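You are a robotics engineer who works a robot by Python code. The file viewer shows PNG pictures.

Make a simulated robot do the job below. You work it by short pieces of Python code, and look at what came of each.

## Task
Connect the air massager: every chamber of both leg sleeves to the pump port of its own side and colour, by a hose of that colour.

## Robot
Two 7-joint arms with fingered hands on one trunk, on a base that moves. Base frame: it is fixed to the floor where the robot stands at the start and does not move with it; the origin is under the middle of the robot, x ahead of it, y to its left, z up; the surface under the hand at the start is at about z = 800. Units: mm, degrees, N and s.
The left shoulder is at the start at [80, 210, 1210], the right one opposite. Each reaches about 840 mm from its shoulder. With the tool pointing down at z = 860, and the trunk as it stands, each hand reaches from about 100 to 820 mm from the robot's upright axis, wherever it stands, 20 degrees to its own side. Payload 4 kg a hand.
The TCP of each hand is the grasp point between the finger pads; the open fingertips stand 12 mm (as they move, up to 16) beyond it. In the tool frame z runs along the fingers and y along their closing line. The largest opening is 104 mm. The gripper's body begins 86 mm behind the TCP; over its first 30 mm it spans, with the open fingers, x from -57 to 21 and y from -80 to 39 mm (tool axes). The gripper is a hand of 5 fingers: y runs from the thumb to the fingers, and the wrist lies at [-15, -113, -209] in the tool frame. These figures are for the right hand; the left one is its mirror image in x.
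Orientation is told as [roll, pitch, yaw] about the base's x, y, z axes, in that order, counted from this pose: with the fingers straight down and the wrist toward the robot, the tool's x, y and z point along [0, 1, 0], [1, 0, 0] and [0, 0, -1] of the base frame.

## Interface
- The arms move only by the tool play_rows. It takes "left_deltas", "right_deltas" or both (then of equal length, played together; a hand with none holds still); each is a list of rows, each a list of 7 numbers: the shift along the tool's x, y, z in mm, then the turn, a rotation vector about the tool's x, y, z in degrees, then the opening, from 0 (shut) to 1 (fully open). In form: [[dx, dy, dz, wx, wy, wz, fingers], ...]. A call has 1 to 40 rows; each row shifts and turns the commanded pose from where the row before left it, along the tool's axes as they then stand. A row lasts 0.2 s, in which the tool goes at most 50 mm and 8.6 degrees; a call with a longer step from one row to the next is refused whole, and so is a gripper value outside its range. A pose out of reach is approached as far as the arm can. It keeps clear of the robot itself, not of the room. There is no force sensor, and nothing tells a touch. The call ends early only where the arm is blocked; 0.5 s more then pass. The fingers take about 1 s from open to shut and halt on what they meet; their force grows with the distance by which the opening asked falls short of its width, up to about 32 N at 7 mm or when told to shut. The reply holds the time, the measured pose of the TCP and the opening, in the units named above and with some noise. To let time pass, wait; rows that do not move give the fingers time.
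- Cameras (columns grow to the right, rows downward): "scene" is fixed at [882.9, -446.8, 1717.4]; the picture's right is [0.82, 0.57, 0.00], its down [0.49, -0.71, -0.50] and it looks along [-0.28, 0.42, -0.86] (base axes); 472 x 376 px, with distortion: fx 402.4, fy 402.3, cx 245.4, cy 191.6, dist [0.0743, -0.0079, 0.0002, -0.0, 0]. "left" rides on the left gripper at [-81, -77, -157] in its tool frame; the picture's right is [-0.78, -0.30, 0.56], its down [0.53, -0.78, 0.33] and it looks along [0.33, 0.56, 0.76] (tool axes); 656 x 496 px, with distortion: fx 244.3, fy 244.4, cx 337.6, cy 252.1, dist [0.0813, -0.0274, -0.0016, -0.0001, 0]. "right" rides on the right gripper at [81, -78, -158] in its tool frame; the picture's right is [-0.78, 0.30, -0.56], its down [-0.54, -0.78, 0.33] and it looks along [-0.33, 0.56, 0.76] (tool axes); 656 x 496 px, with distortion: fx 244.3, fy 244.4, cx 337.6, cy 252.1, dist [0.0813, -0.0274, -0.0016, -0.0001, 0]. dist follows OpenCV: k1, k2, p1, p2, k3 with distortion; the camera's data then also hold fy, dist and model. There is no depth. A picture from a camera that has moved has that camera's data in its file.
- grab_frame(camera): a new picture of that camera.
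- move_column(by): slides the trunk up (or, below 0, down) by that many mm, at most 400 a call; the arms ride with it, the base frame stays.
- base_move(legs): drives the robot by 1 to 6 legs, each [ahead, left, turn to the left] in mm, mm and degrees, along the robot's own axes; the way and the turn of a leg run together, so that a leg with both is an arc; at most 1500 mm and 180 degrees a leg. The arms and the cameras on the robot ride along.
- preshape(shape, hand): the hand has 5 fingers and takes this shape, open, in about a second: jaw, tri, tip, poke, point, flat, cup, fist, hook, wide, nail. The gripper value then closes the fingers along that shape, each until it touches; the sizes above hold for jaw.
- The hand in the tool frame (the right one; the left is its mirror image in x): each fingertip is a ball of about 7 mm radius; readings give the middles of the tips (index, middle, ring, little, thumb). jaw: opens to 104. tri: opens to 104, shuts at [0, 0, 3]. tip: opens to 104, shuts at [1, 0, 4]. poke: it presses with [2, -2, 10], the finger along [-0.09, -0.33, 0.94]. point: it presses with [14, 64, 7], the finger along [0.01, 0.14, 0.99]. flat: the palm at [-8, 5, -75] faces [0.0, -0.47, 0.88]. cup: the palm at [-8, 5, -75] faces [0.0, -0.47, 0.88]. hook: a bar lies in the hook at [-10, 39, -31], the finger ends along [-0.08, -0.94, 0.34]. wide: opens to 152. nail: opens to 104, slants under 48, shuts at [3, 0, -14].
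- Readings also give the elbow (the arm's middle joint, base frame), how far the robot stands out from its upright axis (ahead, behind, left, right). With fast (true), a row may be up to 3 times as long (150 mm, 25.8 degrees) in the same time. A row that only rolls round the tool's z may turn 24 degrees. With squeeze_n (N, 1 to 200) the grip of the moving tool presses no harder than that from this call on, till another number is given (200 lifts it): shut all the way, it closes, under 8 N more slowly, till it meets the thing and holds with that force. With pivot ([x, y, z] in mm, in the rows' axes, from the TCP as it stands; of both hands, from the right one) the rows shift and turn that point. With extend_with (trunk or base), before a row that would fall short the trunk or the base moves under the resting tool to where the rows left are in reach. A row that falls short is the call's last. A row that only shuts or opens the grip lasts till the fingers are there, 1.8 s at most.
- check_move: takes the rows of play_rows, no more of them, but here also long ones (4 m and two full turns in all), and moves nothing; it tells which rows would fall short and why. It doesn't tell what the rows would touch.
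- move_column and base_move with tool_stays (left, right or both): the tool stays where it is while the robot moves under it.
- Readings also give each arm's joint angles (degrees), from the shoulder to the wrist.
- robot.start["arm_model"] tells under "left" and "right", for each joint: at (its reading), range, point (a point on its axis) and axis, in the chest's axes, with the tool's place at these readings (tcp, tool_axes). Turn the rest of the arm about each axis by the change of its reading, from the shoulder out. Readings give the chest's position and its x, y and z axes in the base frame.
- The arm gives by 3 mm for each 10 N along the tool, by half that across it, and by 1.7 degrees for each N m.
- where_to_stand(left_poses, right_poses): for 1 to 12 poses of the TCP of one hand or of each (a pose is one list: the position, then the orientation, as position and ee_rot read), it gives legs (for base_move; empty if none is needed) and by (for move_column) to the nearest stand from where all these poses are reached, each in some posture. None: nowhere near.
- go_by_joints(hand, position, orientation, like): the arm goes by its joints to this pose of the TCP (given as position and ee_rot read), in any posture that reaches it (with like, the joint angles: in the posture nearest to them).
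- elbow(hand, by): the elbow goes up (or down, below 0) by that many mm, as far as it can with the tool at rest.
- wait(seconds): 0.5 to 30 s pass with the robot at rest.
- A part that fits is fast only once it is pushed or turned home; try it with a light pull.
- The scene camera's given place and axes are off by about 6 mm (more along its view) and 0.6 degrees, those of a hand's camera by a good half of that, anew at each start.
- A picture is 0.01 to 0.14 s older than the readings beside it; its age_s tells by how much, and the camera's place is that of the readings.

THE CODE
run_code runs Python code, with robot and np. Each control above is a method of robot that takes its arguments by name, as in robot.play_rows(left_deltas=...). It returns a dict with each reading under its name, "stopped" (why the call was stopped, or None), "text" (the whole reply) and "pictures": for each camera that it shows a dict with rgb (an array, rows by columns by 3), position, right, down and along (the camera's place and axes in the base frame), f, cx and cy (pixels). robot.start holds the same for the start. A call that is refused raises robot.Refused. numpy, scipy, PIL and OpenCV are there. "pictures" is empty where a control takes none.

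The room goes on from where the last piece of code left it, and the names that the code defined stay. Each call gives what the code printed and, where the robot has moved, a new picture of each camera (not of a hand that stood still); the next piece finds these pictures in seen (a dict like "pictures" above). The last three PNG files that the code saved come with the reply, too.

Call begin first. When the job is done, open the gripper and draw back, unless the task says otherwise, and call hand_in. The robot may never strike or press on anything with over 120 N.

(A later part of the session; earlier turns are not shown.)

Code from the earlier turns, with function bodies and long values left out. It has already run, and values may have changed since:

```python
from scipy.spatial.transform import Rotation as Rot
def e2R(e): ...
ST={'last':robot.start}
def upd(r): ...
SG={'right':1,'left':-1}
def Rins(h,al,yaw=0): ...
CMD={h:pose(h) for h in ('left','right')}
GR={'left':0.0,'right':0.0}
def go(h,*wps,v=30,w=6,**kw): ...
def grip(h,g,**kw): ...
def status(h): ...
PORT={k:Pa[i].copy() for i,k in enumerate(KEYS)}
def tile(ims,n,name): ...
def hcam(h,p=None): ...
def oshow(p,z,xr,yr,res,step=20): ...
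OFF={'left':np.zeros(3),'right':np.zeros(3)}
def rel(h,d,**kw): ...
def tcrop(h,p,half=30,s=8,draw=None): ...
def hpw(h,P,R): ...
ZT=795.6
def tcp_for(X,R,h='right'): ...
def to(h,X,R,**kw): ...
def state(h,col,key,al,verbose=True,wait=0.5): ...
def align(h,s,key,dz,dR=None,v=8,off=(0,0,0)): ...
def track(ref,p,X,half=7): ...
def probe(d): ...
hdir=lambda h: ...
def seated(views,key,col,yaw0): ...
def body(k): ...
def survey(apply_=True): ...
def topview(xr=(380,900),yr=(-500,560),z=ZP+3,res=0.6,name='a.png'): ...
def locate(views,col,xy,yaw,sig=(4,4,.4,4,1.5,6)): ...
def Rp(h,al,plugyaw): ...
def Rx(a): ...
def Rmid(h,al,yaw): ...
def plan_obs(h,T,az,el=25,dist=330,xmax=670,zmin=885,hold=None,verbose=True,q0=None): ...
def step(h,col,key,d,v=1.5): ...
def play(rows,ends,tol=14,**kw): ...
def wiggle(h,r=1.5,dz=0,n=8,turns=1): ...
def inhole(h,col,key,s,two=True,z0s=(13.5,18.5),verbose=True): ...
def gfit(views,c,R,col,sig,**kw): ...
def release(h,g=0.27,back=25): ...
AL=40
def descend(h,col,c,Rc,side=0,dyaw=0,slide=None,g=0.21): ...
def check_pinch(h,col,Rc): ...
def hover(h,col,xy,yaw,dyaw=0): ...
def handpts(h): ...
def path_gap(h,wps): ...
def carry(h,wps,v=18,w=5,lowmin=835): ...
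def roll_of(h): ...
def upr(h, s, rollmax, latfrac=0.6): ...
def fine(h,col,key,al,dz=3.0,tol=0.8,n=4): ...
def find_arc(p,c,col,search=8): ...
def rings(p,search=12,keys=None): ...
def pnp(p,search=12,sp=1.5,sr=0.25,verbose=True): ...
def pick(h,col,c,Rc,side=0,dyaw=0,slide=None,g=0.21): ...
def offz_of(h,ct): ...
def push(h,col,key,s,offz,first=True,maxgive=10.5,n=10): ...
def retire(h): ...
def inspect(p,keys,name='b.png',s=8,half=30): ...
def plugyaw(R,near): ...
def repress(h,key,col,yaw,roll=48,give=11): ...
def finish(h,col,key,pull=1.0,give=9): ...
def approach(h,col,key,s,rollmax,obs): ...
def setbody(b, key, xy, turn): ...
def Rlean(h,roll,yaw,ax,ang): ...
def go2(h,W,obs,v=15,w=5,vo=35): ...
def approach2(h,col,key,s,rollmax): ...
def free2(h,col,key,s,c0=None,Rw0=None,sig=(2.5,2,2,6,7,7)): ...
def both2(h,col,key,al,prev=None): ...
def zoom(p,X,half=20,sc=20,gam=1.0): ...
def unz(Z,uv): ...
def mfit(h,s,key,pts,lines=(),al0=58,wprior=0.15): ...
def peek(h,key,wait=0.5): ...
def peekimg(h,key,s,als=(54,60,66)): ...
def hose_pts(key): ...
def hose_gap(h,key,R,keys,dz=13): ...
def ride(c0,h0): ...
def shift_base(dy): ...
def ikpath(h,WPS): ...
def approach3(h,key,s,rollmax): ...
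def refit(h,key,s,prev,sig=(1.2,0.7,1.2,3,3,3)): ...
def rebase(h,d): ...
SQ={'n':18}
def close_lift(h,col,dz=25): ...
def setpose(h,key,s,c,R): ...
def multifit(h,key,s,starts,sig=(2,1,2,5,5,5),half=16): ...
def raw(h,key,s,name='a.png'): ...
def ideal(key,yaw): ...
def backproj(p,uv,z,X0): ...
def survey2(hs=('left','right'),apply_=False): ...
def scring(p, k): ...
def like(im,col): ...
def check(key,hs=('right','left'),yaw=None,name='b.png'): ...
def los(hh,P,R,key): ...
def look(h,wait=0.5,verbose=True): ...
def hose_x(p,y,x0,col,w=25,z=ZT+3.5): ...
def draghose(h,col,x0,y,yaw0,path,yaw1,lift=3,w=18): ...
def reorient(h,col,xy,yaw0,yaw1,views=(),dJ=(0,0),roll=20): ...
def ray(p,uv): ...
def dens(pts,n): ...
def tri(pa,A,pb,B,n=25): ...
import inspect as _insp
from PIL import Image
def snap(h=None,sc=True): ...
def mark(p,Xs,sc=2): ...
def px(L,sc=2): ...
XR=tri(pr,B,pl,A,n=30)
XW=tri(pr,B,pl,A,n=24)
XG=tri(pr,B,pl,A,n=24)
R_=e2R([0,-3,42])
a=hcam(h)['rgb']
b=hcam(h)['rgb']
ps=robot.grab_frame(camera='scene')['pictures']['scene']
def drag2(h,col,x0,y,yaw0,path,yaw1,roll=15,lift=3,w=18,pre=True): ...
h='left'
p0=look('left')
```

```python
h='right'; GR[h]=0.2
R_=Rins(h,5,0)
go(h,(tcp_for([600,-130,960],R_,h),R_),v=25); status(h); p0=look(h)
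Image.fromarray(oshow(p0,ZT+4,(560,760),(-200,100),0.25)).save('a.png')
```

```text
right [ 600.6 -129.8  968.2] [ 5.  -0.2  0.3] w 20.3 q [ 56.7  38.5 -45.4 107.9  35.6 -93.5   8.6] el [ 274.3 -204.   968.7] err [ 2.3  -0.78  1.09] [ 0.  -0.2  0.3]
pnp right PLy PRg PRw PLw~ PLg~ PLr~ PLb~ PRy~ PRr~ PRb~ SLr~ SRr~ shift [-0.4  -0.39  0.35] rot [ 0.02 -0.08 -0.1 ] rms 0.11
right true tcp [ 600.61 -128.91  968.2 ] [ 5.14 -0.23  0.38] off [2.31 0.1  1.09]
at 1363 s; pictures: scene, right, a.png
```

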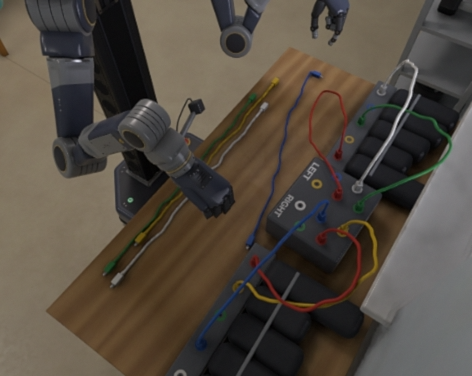

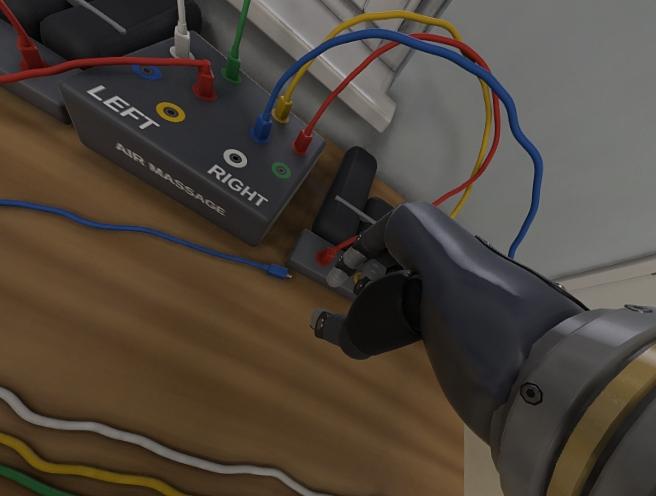

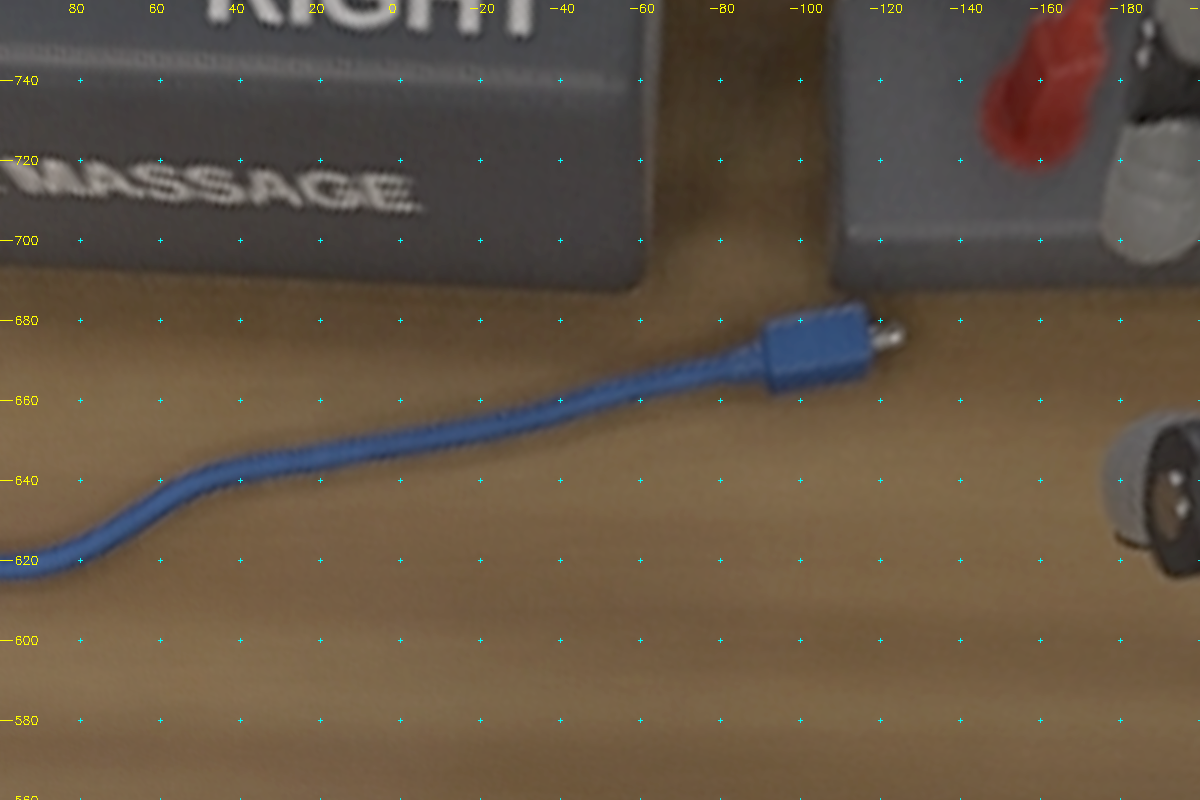

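```python
def drag2(h,col,x0,y,yaw0,path,yaw1,roll=15,pitch=0,lift=3,w=18,g=0.2,p0=None,dz=8.5):
    GR[h]=g; Rf=lambda yw:e2R([SG[h]*roll,pitch,yw])
    if p0 is None:
        go(h,(tcp_for([x0-40,y+60*-SG[h],950],Rf(yaw0),h),Rf(yaw0)),v=30,w=7); p0=look(h,verbose=False)
    x=hose_x(p0,y,x0,col,w); print('hose at',x,y)
    R=Rf(yaw0); X=np.array([x,y,ZT+dz])
    to(h,X+[-25,0,110],R,v=20); to(h,X+[-5,0,45],R,v=15); p1=look(h,verbose=False); to(h,X+[0,0,15],R,v=8); to(h,X,R,v=5); upd(robot.wait(seconds=0.5)); a=tcrop(h,hcam(h),40,6)
    grip(h,0,squeeze_n=8); b=tcrop(h,hcam(h),40,6); W=[]
    for i,d in enumerate(path):
        Ri=Rf(yaw0+(yaw1-yaw0)*(i+1)/len(path)); W.append((tcp_for(X+np.r_[d,lift],Ri,h)-OFF[h],Ri))
    rel(h,[0,0,lift],v=4); go(h,*W,v=10); d_=tcrop(h,hcam(h),40,6)
    grip(h,0.25,squeeze_n=200); rel(h,[0,0,80],v=12); tile([a,b,d_],3,'b.png'); status(h)
drag2('right','b',647,12,8,[(-40,-3),(-80,-35),(-105,-75),(-115,-115)],0,roll=10,pitch=-8,g=0.17,p0=p0,dz=9,w=14)
go('right',([520,-190,1000],Rins('right',20,0)),v=20); p0=look('right'); p1=look('left',wait=0)
Image.fromarray(np.vstack([oshow(p0,ZT+4,(440,700),(-300,300),0.5),oshow(p1,ZT+4,(440,700),(-50,550),0.5)])).save('a.png')
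```

```text
hose at 647.4055290909255 12
right [ 529.8 -104.5  896.3] [ 9.8 -8.   0.5] w 27.0 q [ 64.8   0.5 -36.5 120.8  27.7 -83.4 -19.4] el [172.1 -41.5 908.6] err [ 0.47 -0.49  2.4 ] [-0.2  -0.    0.47]
pnp right PLy PRg PRw SLy PRr~ PRb~ SRr~ shift [-0.19  0.41  0.28] rot [ 0.13 -0.06  0.05] rms 0.07
right true tcp [ 519.46 -191.21 1002.53] [19.96 -0.29  0.16] off [-0.54 -1.21  2.53]
pnp left PLy SLb PLb~ SLr~ SLy~ SLg~ shift [ 1.61 -0.75 -0.46] rot [ 0.02 -0.05 -0.08] rms 0.18
left true tcp [541.6  439.86 979.27] [-10.65  -0.38   0.29] off [ 1.6  -0.14 -0.73]
at 1383 s; pictures: scene, right, b.png, a.png
```

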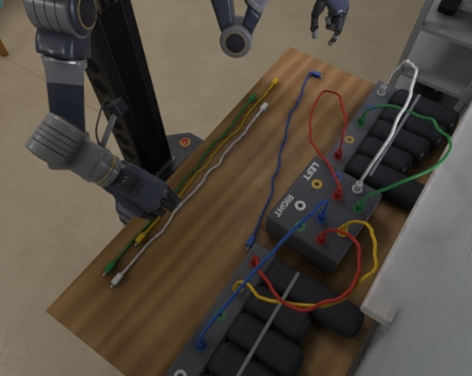

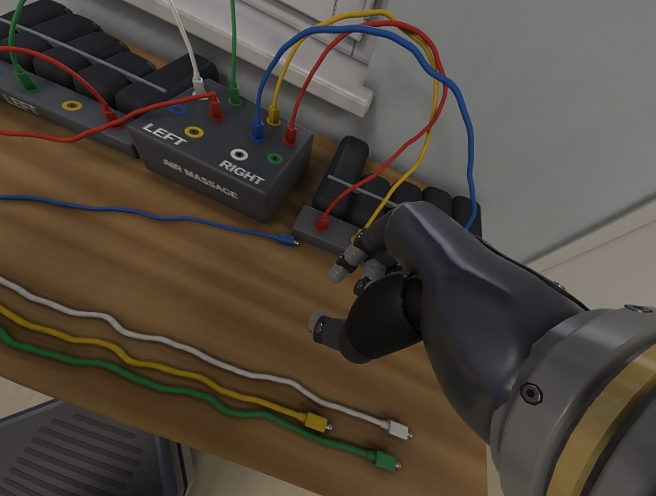

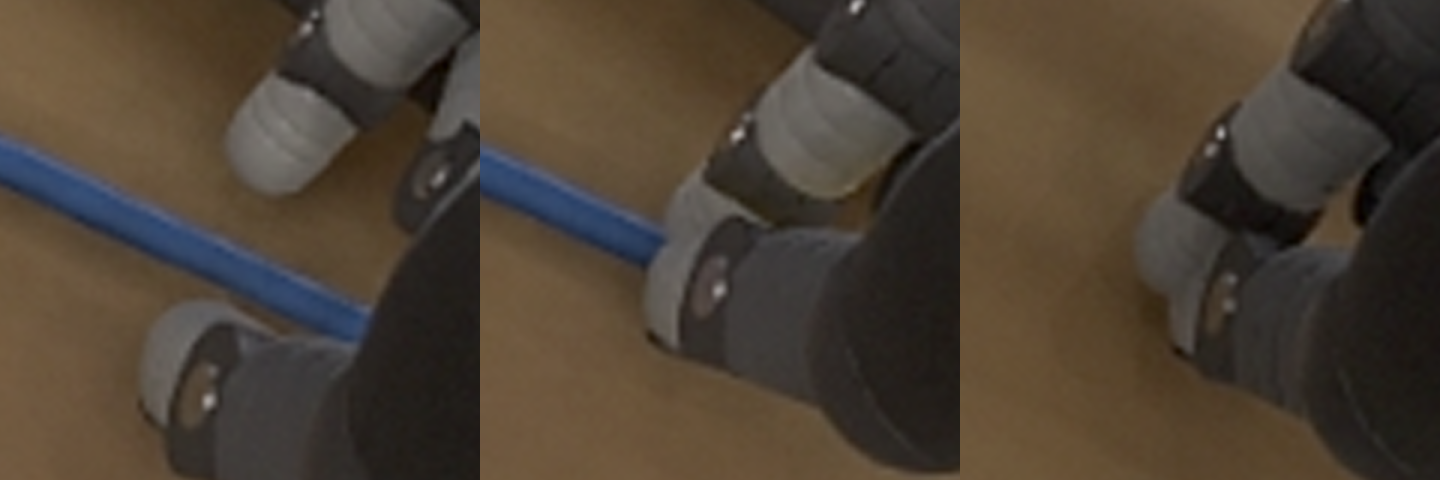

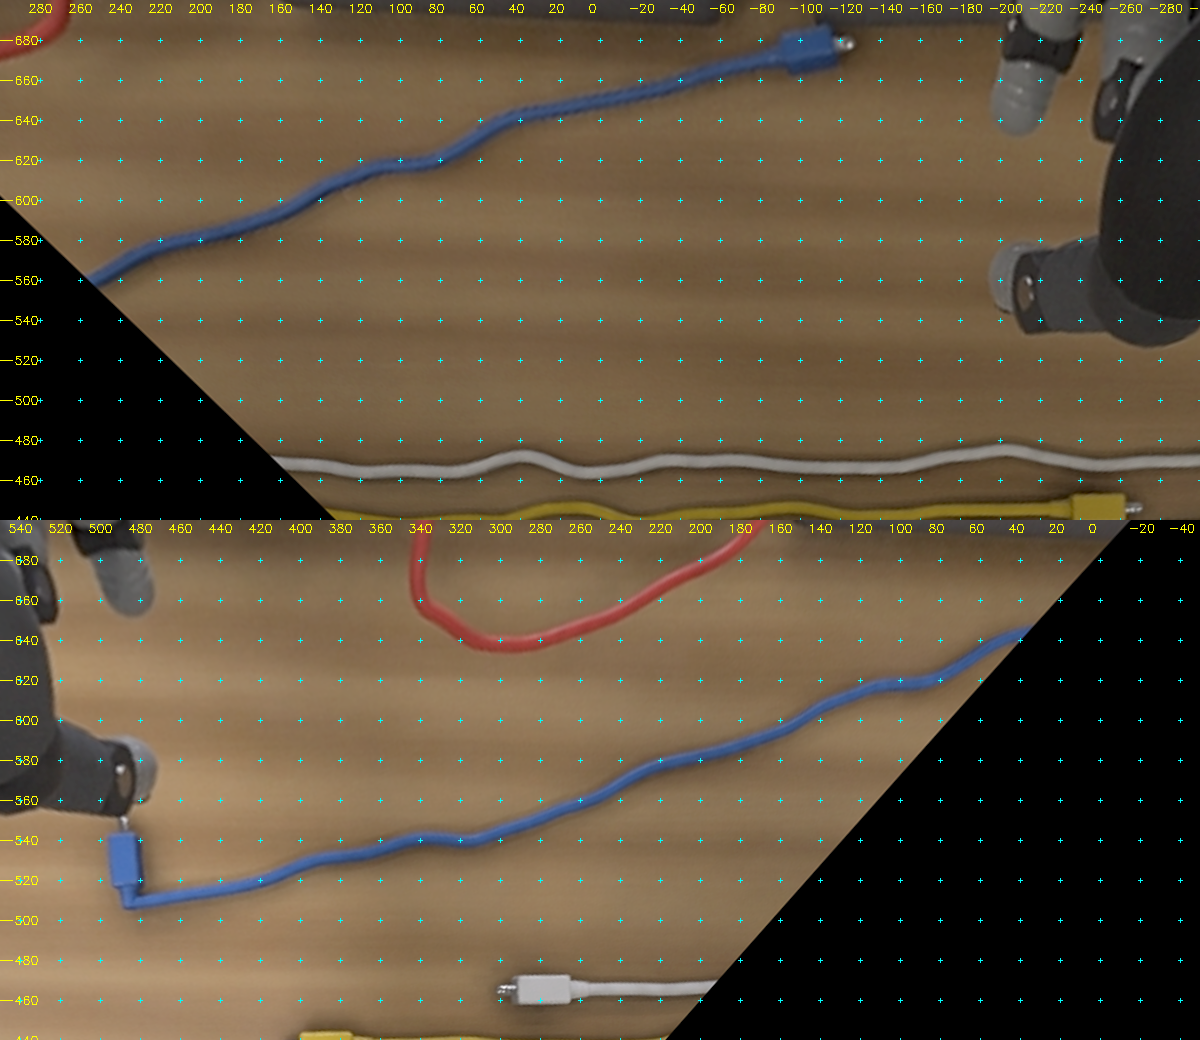

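```python
drag2('right','b',647,12,8,[(-40,-3),(-80,-35),(-105,-75),(-115,-115)],0,roll=12,pitch=-3,g=0.17,p0=p0,dz=5.5,w=14)
go('right',([520,-190,1000],Rins('right',20,0)),v=20); p0=look('right'); p1=look('left',wait=0)
Image.fromarray(np.vstack([oshow(p0,ZT+4,(440,700),(-300,300),0.5),oshow(p1,ZT+4,(440,700),(-50,550),0.5)])).save('a.png')
```

```text
hose at 647.6008376369776 12
right [ 530.  -104.8  892.6] [11.9 -3.2  0.2] w 27.8 q [ 59.8   6.1 -33.7 118.   28.5 -88.3 -13.3] el [187.  -67.6 908.2] err [-2.16 -0.77  1.85] [-0.1  -0.2   0.19]
pnp right PLy PRg PRw SLy PRr~ PRb~ SRr~ shift [-0.47 -0.66 -0.01] rot [0.03 0.05 0.03] rms 0.1
right true tcp [ 520.13 -193.98 1001.3 ] [19.62 -0.03  0.02] off [ 0.13 -3.98  1.3 ]
pnp left PLy SLb PLb~ SLr~ SLy~ SLg~ shift [ 0.33 -0.21 -0.23] rot [-0.06  0.02 -0.03] rms 0.15
left true tcp [541.85 440.26 979.02] [-10.27  -0.08   0.25] off [ 1.85  0.26 -0.98]
at 1404 s; pictures: scene, b.png, a.png
```

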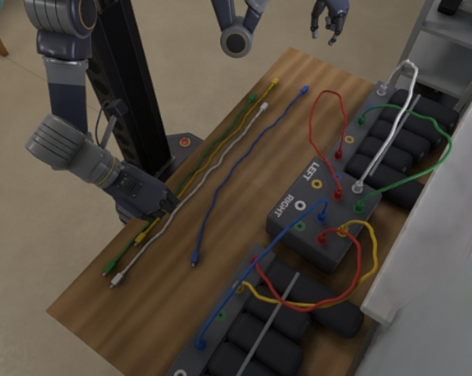

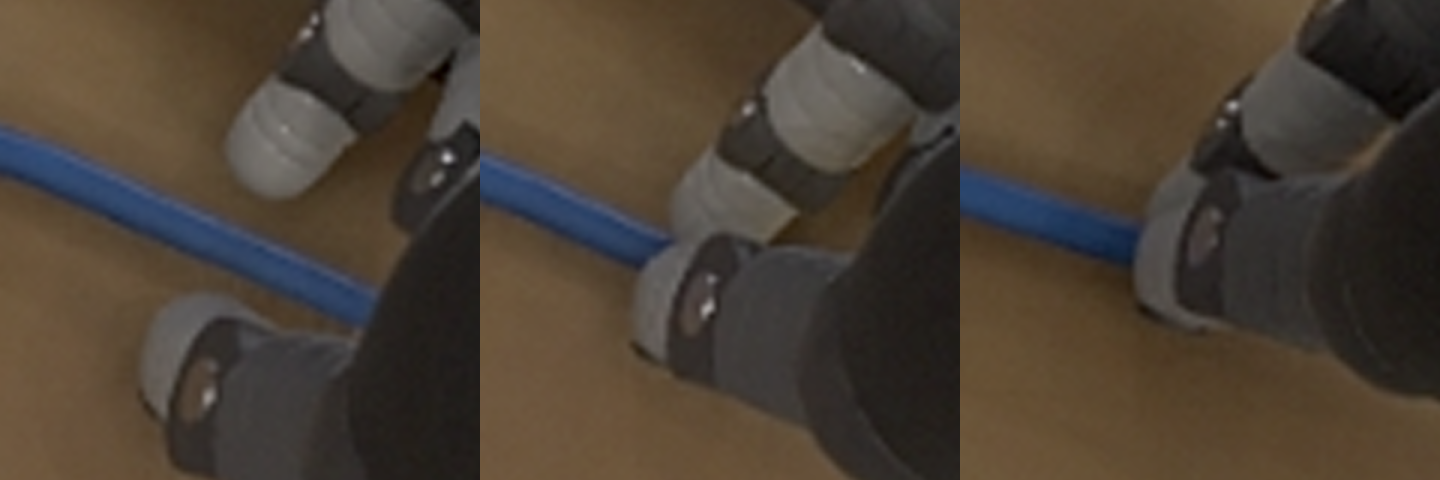

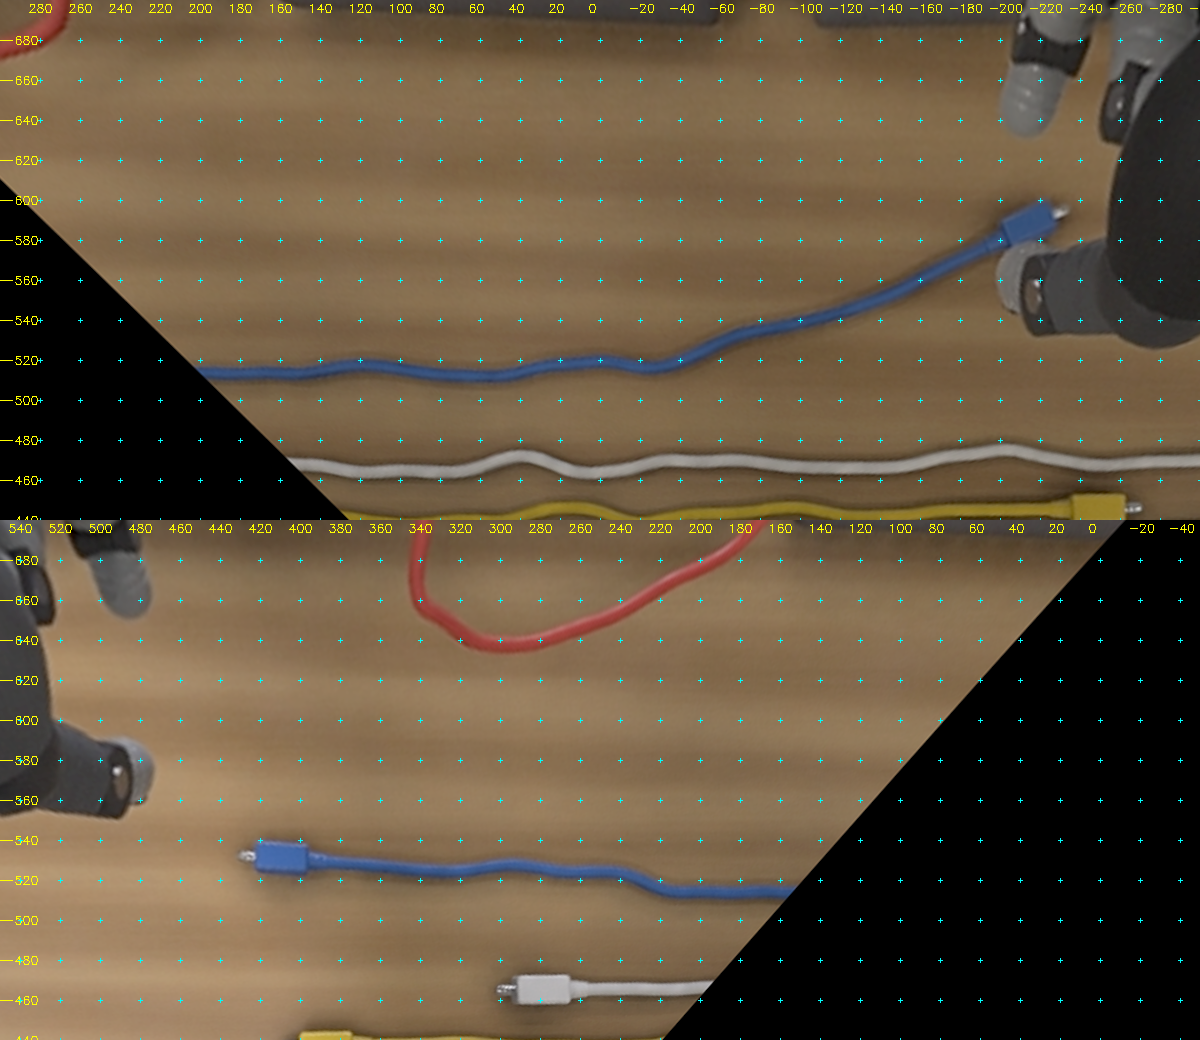

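```python
print(AL,SQ)
cB,RB_=hover('left','b',(531,409),87)
```

```text
40 {'n': 28}
pnp: no rings
  (usual correction)
left true tcp [533.19 417.57 879.34] [49.67 -0.07 -3.45] off [ 3.4  -3.51 -2.  ]
left [530.6 420.3 881.4] [49.9 -0.2 -3.1] w 20.7 q [-31.   -3.    7.2 112.1 -52.3 -80.6  -1.9] el [157.3 385.1 908.7] err [ 0.82 -0.78  0.06] [-0.11 -0.19 -0.1 ]
plug [531.52 409.92 802.87] yaw 85.1 roll 0.7 pitch -0.2 (0.69, 0.0)
at 1408 s; pictures: scene, left, a.png
```

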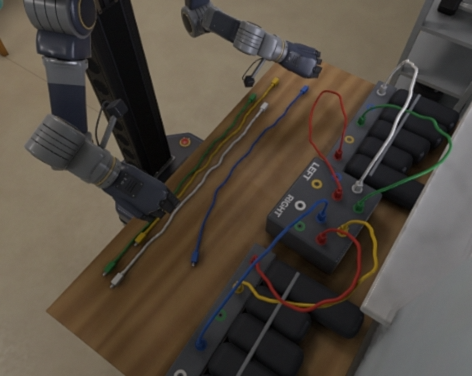

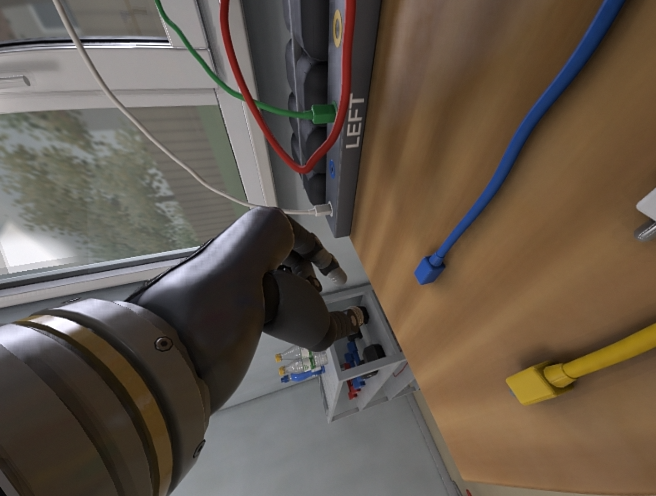

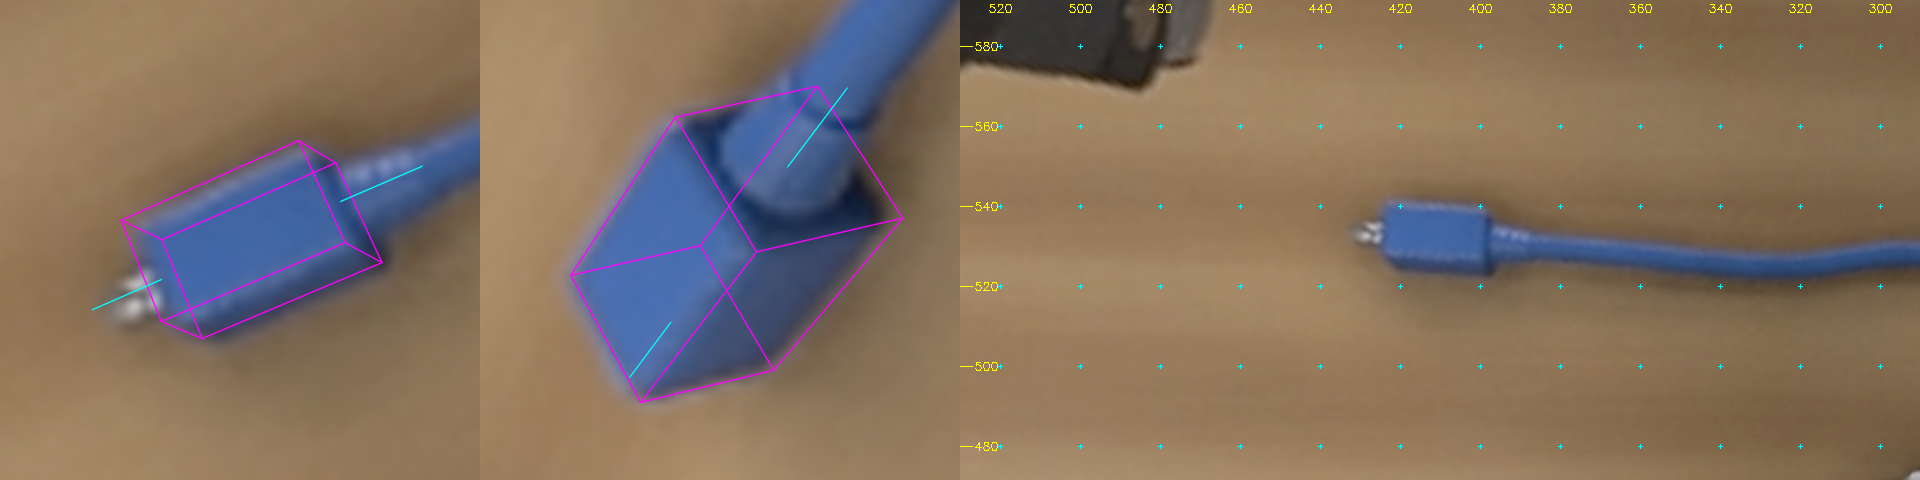

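```python
SQ['n']=26
al=pick('left','b',cB,RB_); status('left')
```

```text
plug from pinch (along, across, up) [ 2.31 -0.91 -2.37] (0.7, 0.0) err [ 0.68 -2.49  2.16] [-0.12 -0.19  0.42]
held [-2.64  0.13  0.3 ] [40.09 -1.94] (0.52, 0.0) [-1.2, 10.9, 3.5] [-2.8, -11.7, 3.2]
left [527.5 406.8 833.8] [49.8 -0.3 -4.8] w 10.0 q [-31.7  -6.7   5.1 105.6 -54.2 -75.3   7.2] el [136.8 398.5 914.1] err [-0.32 -0.19  0.56] [-0.22 -0.28  0.12]
at 1416 s; pictures: scene, left, a.png
```

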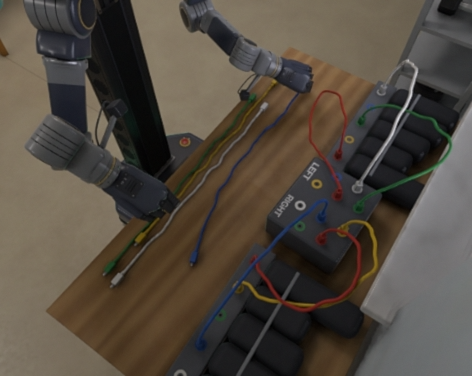

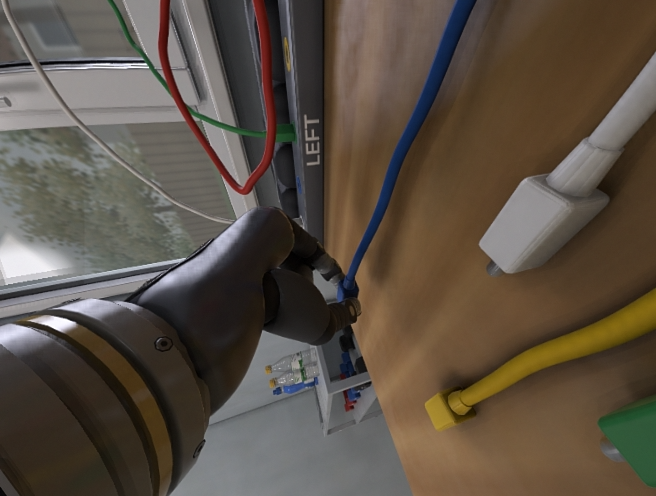

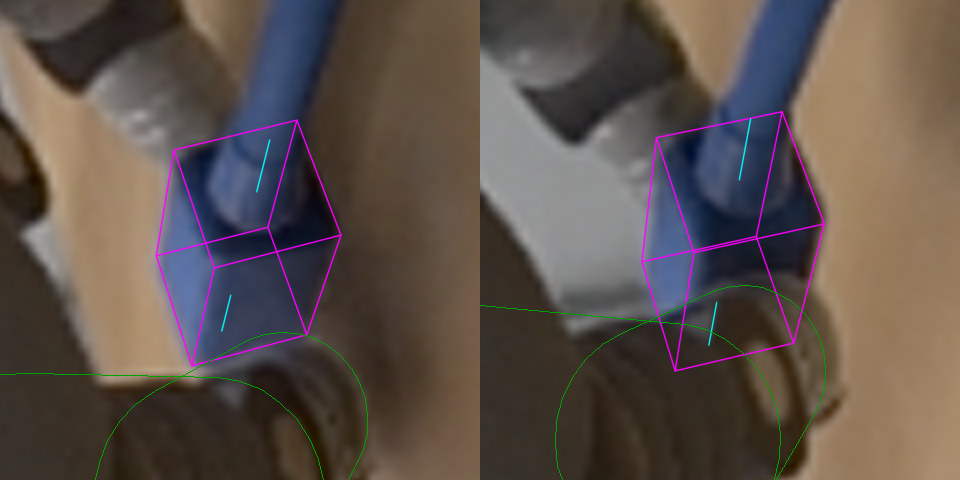

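```python
def hgap(h,WPS,HS,n=8):
    p,R=CMD[h]; out=[]
    for X,R1 in WPS:
        p1=tcp_for(X,R1,h); rv=Rot.from_matrix(R.T@R1).as_rotvec(); g=np.full(len(HS),1e9)
        for s in np.linspace(0,1,n)[1:]:
            Y,r=hpw(h,p+(p1-p)*s,R@Rot.from_rotvec(rv*s).as_matrix())
            g=np.minimum(g,[(np.linalg.norm(Y[:,None]-dens(H,80)[None],axis=2)-r[:,None]).min()-3 for H in HS])
        out.append(g.round()); p,R=p1,R1
    return np.array(out)
h='left'; key='SLb'; yaw=80
Rh=Rins(h,47,yaw)
WPS=[([530,415,890],CMD[h][1]),([600,445,1010],Rmid(h,44,yaw)),([690,437,935],Rins(h,50,yaw)),(PORT[key]+[-3,0,44],Rh),(PORT[key]+[0,0,14],Rh)]
print(ikpath(h,WPS)); print(hgap(h,WPS,[XR,XG,XW])); print(hose_gap(h,key,Rh,['SLg','SLw']))
Po,Ro=plan_obs('right',PORT[key]+[0,0,12],-125,24,380,635,950,hold=(tcp_for(PORT[key]+[0,0,20],Rh,h),Rh),q0=[-13,7,-16,98,32,-22,20])
```

```text
[530, 415, 890] [ 20.  -4. -43. 114. -53. -79.  -6.] 0.0 33.4
[600, 445, 1010] [ -38.   -7.   20.   94. -122.  -65.   99.] 0.0 42.2
[690, 437, 935] [-33.  16.  36. 101. -38. -62.  92.] 0.0 45.5
[730.09 434.54 869.87] [-38.  24.  47.  85. -45. -50.  94.] 0.0 62.3
[733.09 434.54 839.87] [-43.  26.  58.  80. -50. -43.  95.] 0.0 63.7
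True
[[ 20. 168. 191.]
 [ 66. 180. 155.]
 [ 83.  83.  54.]
 [ 40.  47.  33.]
 [ 17.  45.  33.]]
{'SLg': 42.0, 'SLw': 36.2}
obs right [604. 230. 967.] [ 59. -27.  -5.] q [ -9.   2. -14. 101.  41. -24.  10.] cost 8.0 dist 451 az -133 el 29 gap 62 low 949
at 1416 s; pictures: none, as the robot has not moved
```

```python
carry(h,WPS[:3],v=16); upd(robot.wait(seconds=0.8))
ps=robot.grab_frame(camera='scene')['pictures']['scene']
Image.fromarray(ps['rgb'][0:300,140:440]).resize((1050,1050),Image.LANCZOS).save('a.png')
s=state(h,'b',key,42); Image.fromarray(s['img']).save('b.png')
```

```text
path gap, low 348 854
left [686.6 436.2 940.1] [-50.4   0.   80. ] w 10.7 q [-25.   14.6  25.3 102.6 -37.  -63.8  95.3] el [234.6 338.9 916. ] err [-0.13 -0.77  1.62] [-0.07 -0.39  0.  ]
pnp left SLy SLg~ SLb~ SLw~ shift [-0.16  0.33 -1.79] rot [-0.01 -0.07  0.17] rms 0.07
left true tcp [685.97 434.7  939.03] [-50.1   -0.15  79.89] off [-0.76 -2.26  0.55]
in hand [-0.34  0.49  7.14] [54.02  5.9 ] n [] | tip-port [-42.53   2.27  86.32] axis [-0.05  0.12 -0.99] | err [-0.13 -0.87  1.52] [ 0.03 -0.41 -0.  ]
at 1428 s; pictures: scene, left, a.png, b.png
```

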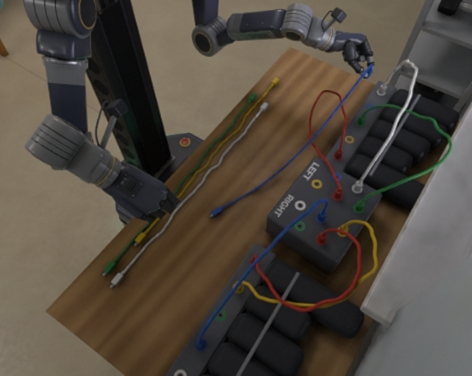

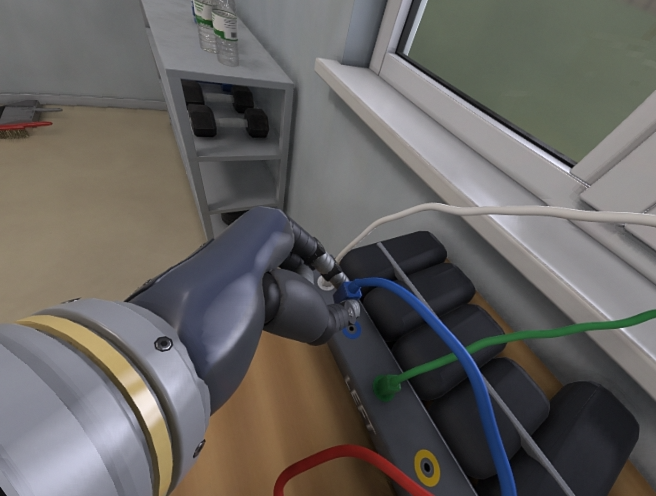

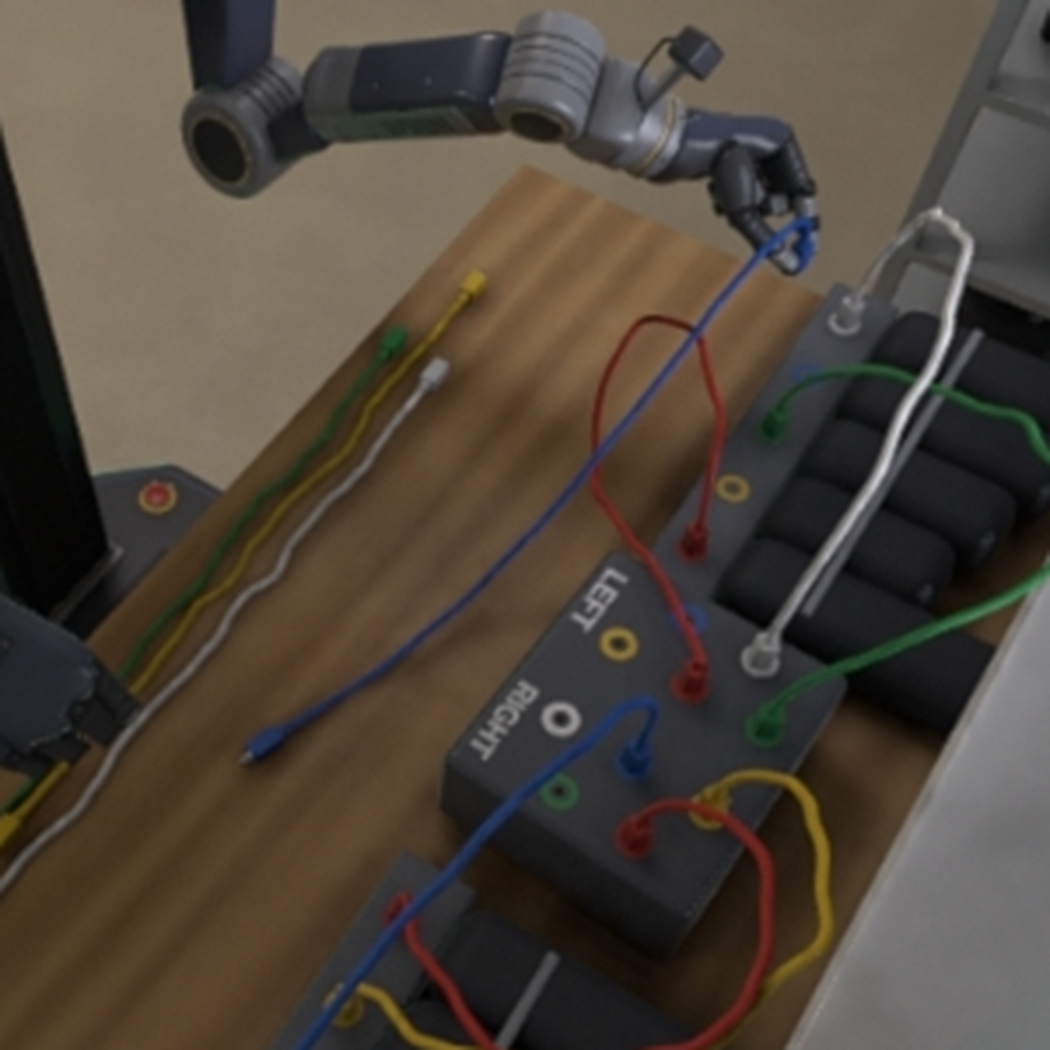

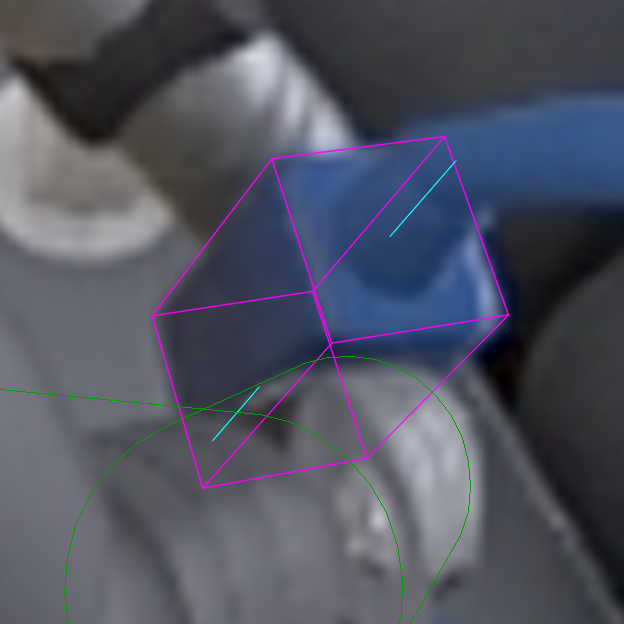

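```python
Rh=Rins(h,48,yaw)
print(path_gap('right',[([560,60,1020],e2R([40,-15,0])),(Po,Ro)]))
go2(h,[(tcp_for(PORT[key]+[-3,0,44],Rh,h),Rh)],[([560,60,1020],e2R([40,-15,0])),(Po,Ro)])
s=peek(h,key); s=multifit(h,key,s,[(40,0),(50,0),(58,4)],sig=(1.5,.8,1.5,4,4,4))
Image.fromarray(s['po']['rgb']).resize((1312,992),Image.LANCZOS).save('b.png')
```

```text
(121, 949)
pinch-port [-2.97 -3.16 42.59] give [ 0.02 -1.2  -2.93] index [-1.2, 10.9, 3.5] thumb [0.1, -12.6, 2.5] e [-48.2    0.22  80.03]
free fit: centre [-2.32 -3.85 42.56] axis [-0.06  0.08 -1.  ] tip [-3.6  -2.   19.97] in hand [0.12 0.03 5.29] [52.21  4.27] (0.36, 0.0)
free fit: centre [-1.14 -3.84 41.61] axis [-0.19  0.11 -0.98] tip [-5.39 -1.29 19.46] in hand [0.06 0.25 6.78] [60.    4.69] (0.45, 0.1)
free fit: centre [-1.26 -3.88 41.8 ] axis [-0.2   0.12 -0.97] tip [-5.8  -1.24 19.72] in hand [-0.01  0.19  6.58] [60.79  4.8 ] (0.48, 0.0)
best tip [-5.8  -1.24 19.72] al 60.79067680453044 [0.49, 0.489, 0.404]
at 1437 s; pictures: scene, right, left, a.png, b.png
```

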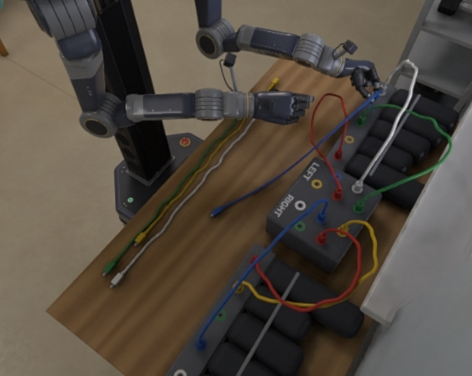

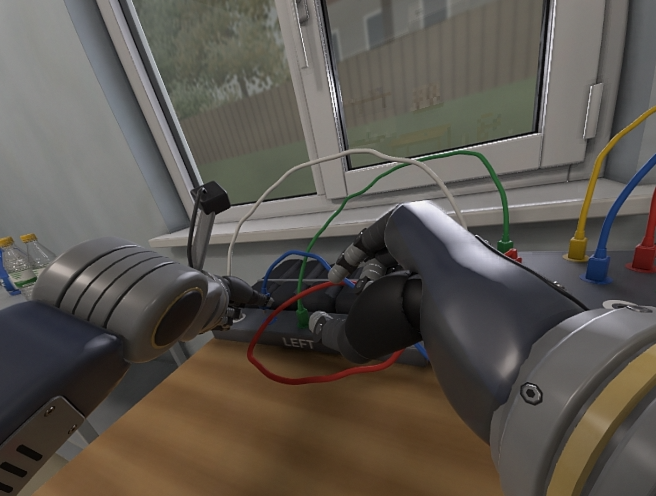

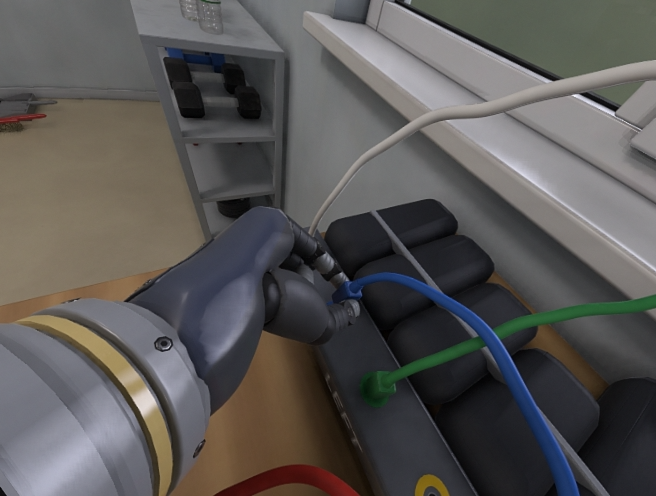

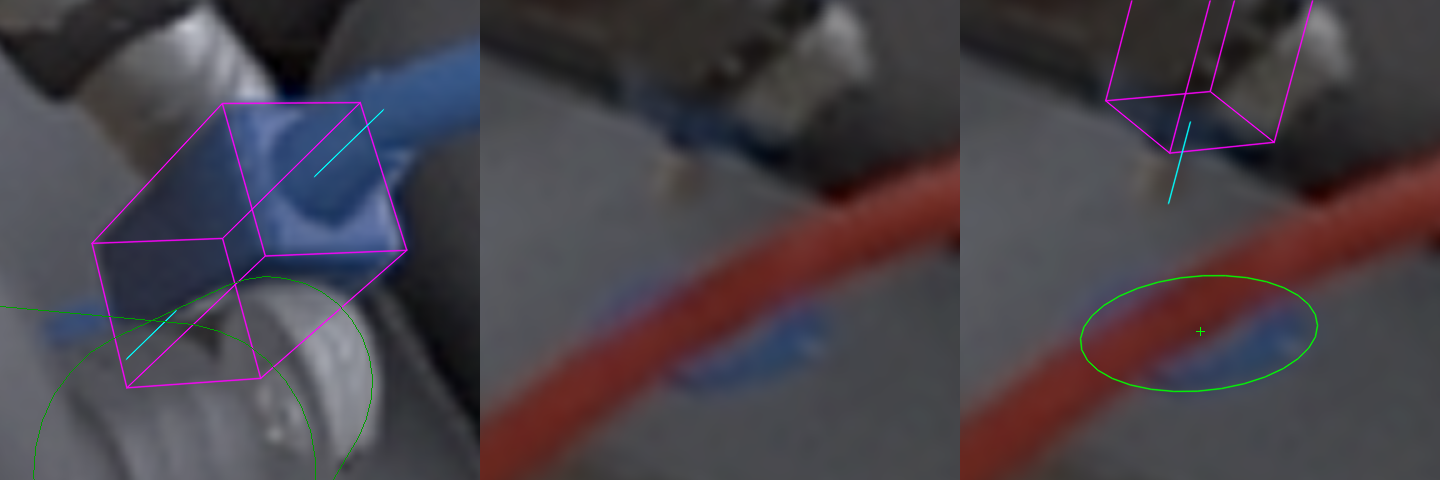

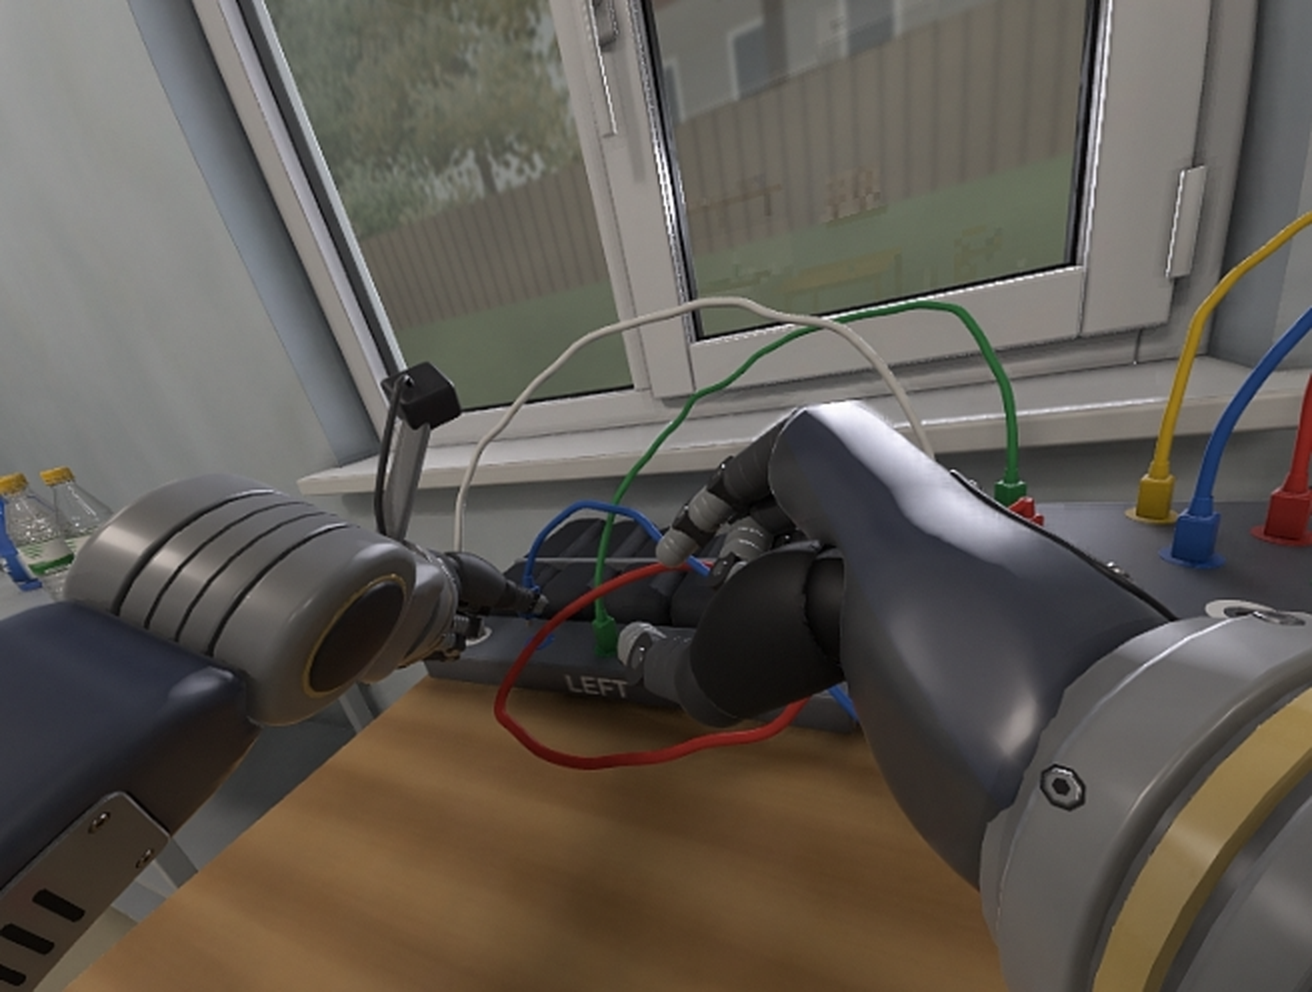

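```python
rel('right',[0,0,40],v=15)
prev=dict(s); ST['oz']=offz_of(h,s['ct'])
align(h,s,key,8,upr(h,s,60))
s=peek(h,key); s=multifit(h,key,s,[(55,3),(63,4),(70,4)],sig=(1.5,.8,1.5,4,4,4)); status(h)
```

```text
pinch-port [-2.87  1.27 32.85] give [-1.13  0.07 -1.16] index [-1.2, 10.9, 3.5] thumb [0.1, -12.6, 2.5] e [-60.4    3.17  79.63]
free fit: centre [-1.18  0.53 32.81] axis [-0.03  0.08 -1.  ] tip [-1.8   2.25 10.18] in hand [-0.23  0.19  6.29] [62.73  7.16] (0.41, 0.1)
free fit: centre [-1.08  0.59 32.59] axis [-0.05  0.08 -1.  ] tip [-2.16  2.33  9.98] in hand [-0.09  0.27  6.48] [63.9  7. ] (0.43, 0.0)
free fit: centre [-0.88  0.56 32.9 ] axis [-0.18  0.08 -0.98] tip [-5.03  2.47 10.67] in hand [-0.46  0.26  6.49] [71.68  5.96] (0.43, 2.0)
best tip [-2.16  2.33  9.98] al 63.89759848461184 [0.44, 0.439, 0.438]
left [728.3 437.7 863.4] [-60.7   3.   79.6] w 10.9 q [-23.6  12.   26.6  84.4 -44.5 -39.5 117.8] el [224.9 346.  912. ] err [ 0.77 -0.23  2.16] [-0.39 -0.63 -0.08]
at 1445 s; pictures: scene, right, left, a.png
```

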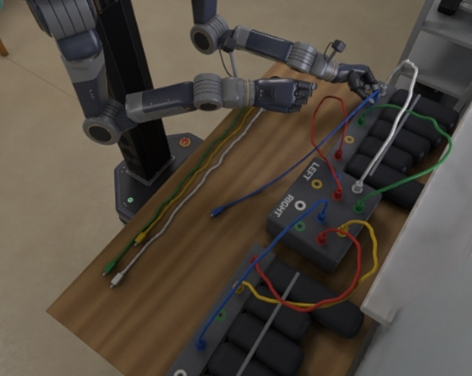

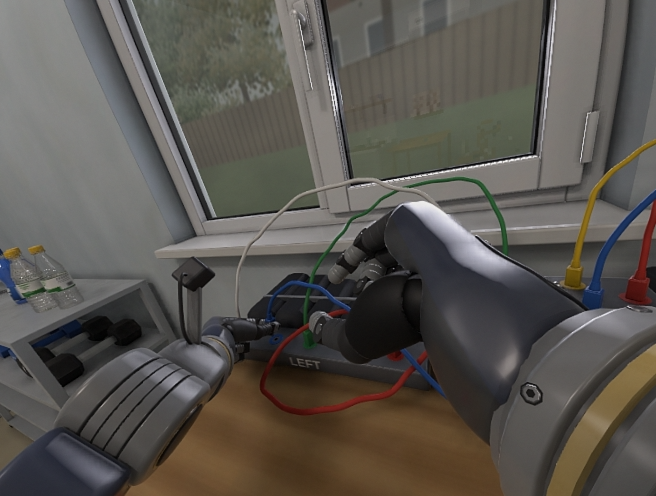

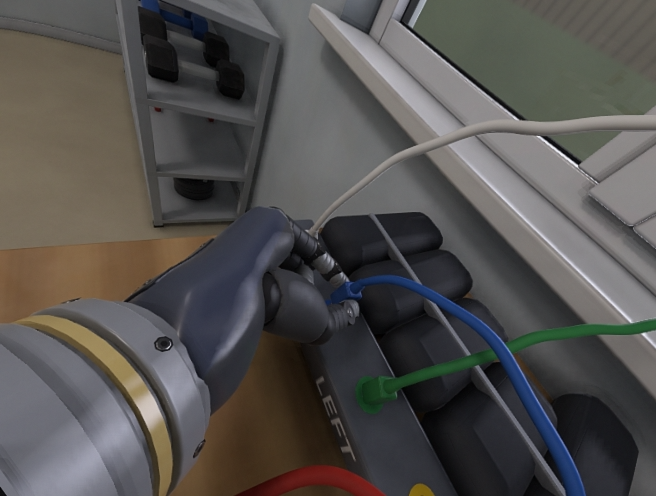

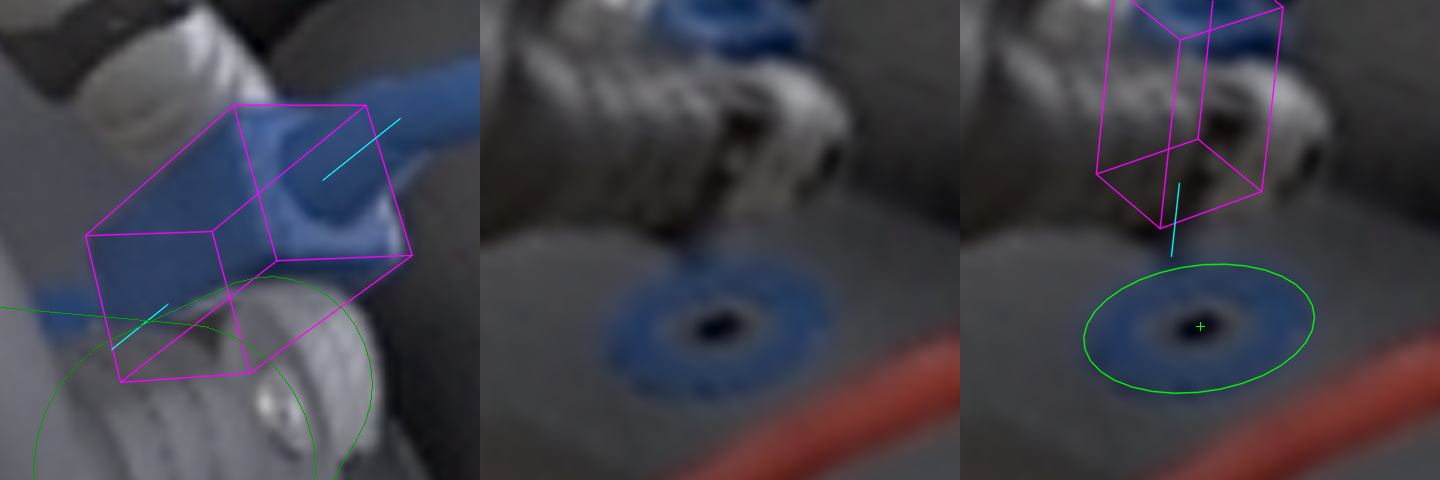

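```python
prev=dict(s); ST['oz']=offz_of(h,s['ct'])
align(h,s,key,3.5,upr(h,s,63),v=4)
s=peek(h,key); s=refit(h,key,s,prev); tile(s['imgs'],3,'a.png'); status(h)
```

```text
pinch-port [-1.41  0.02 25.33] give [-0.83 -0.02 -2.14] index [-1.2, 10.9, 3.5] thumb [-0.2, -12.0, 2.8] e [-62.93   5.15  79.82]
free fit: centre [ 0.18 -0.37 24.68] axis [-0.04  0.07 -1.  ] tip [-0.84  1.17  2.05] in hand [0.44 0.56 6.46] [66.18  8.51] (0.43, 0.1)
left [728.4 435.3 855.6] [-63.    5.3  79.8] w 10.4 q [-23.8  11.4  27.1  82.8 -45.3 -36.5 122.5] el [220.2 347.3 914. ] err [-0.18 -1.56  1.05] [-0.26 -0.01  0.29]
at 1450 s; pictures: scene, left, a.png
```

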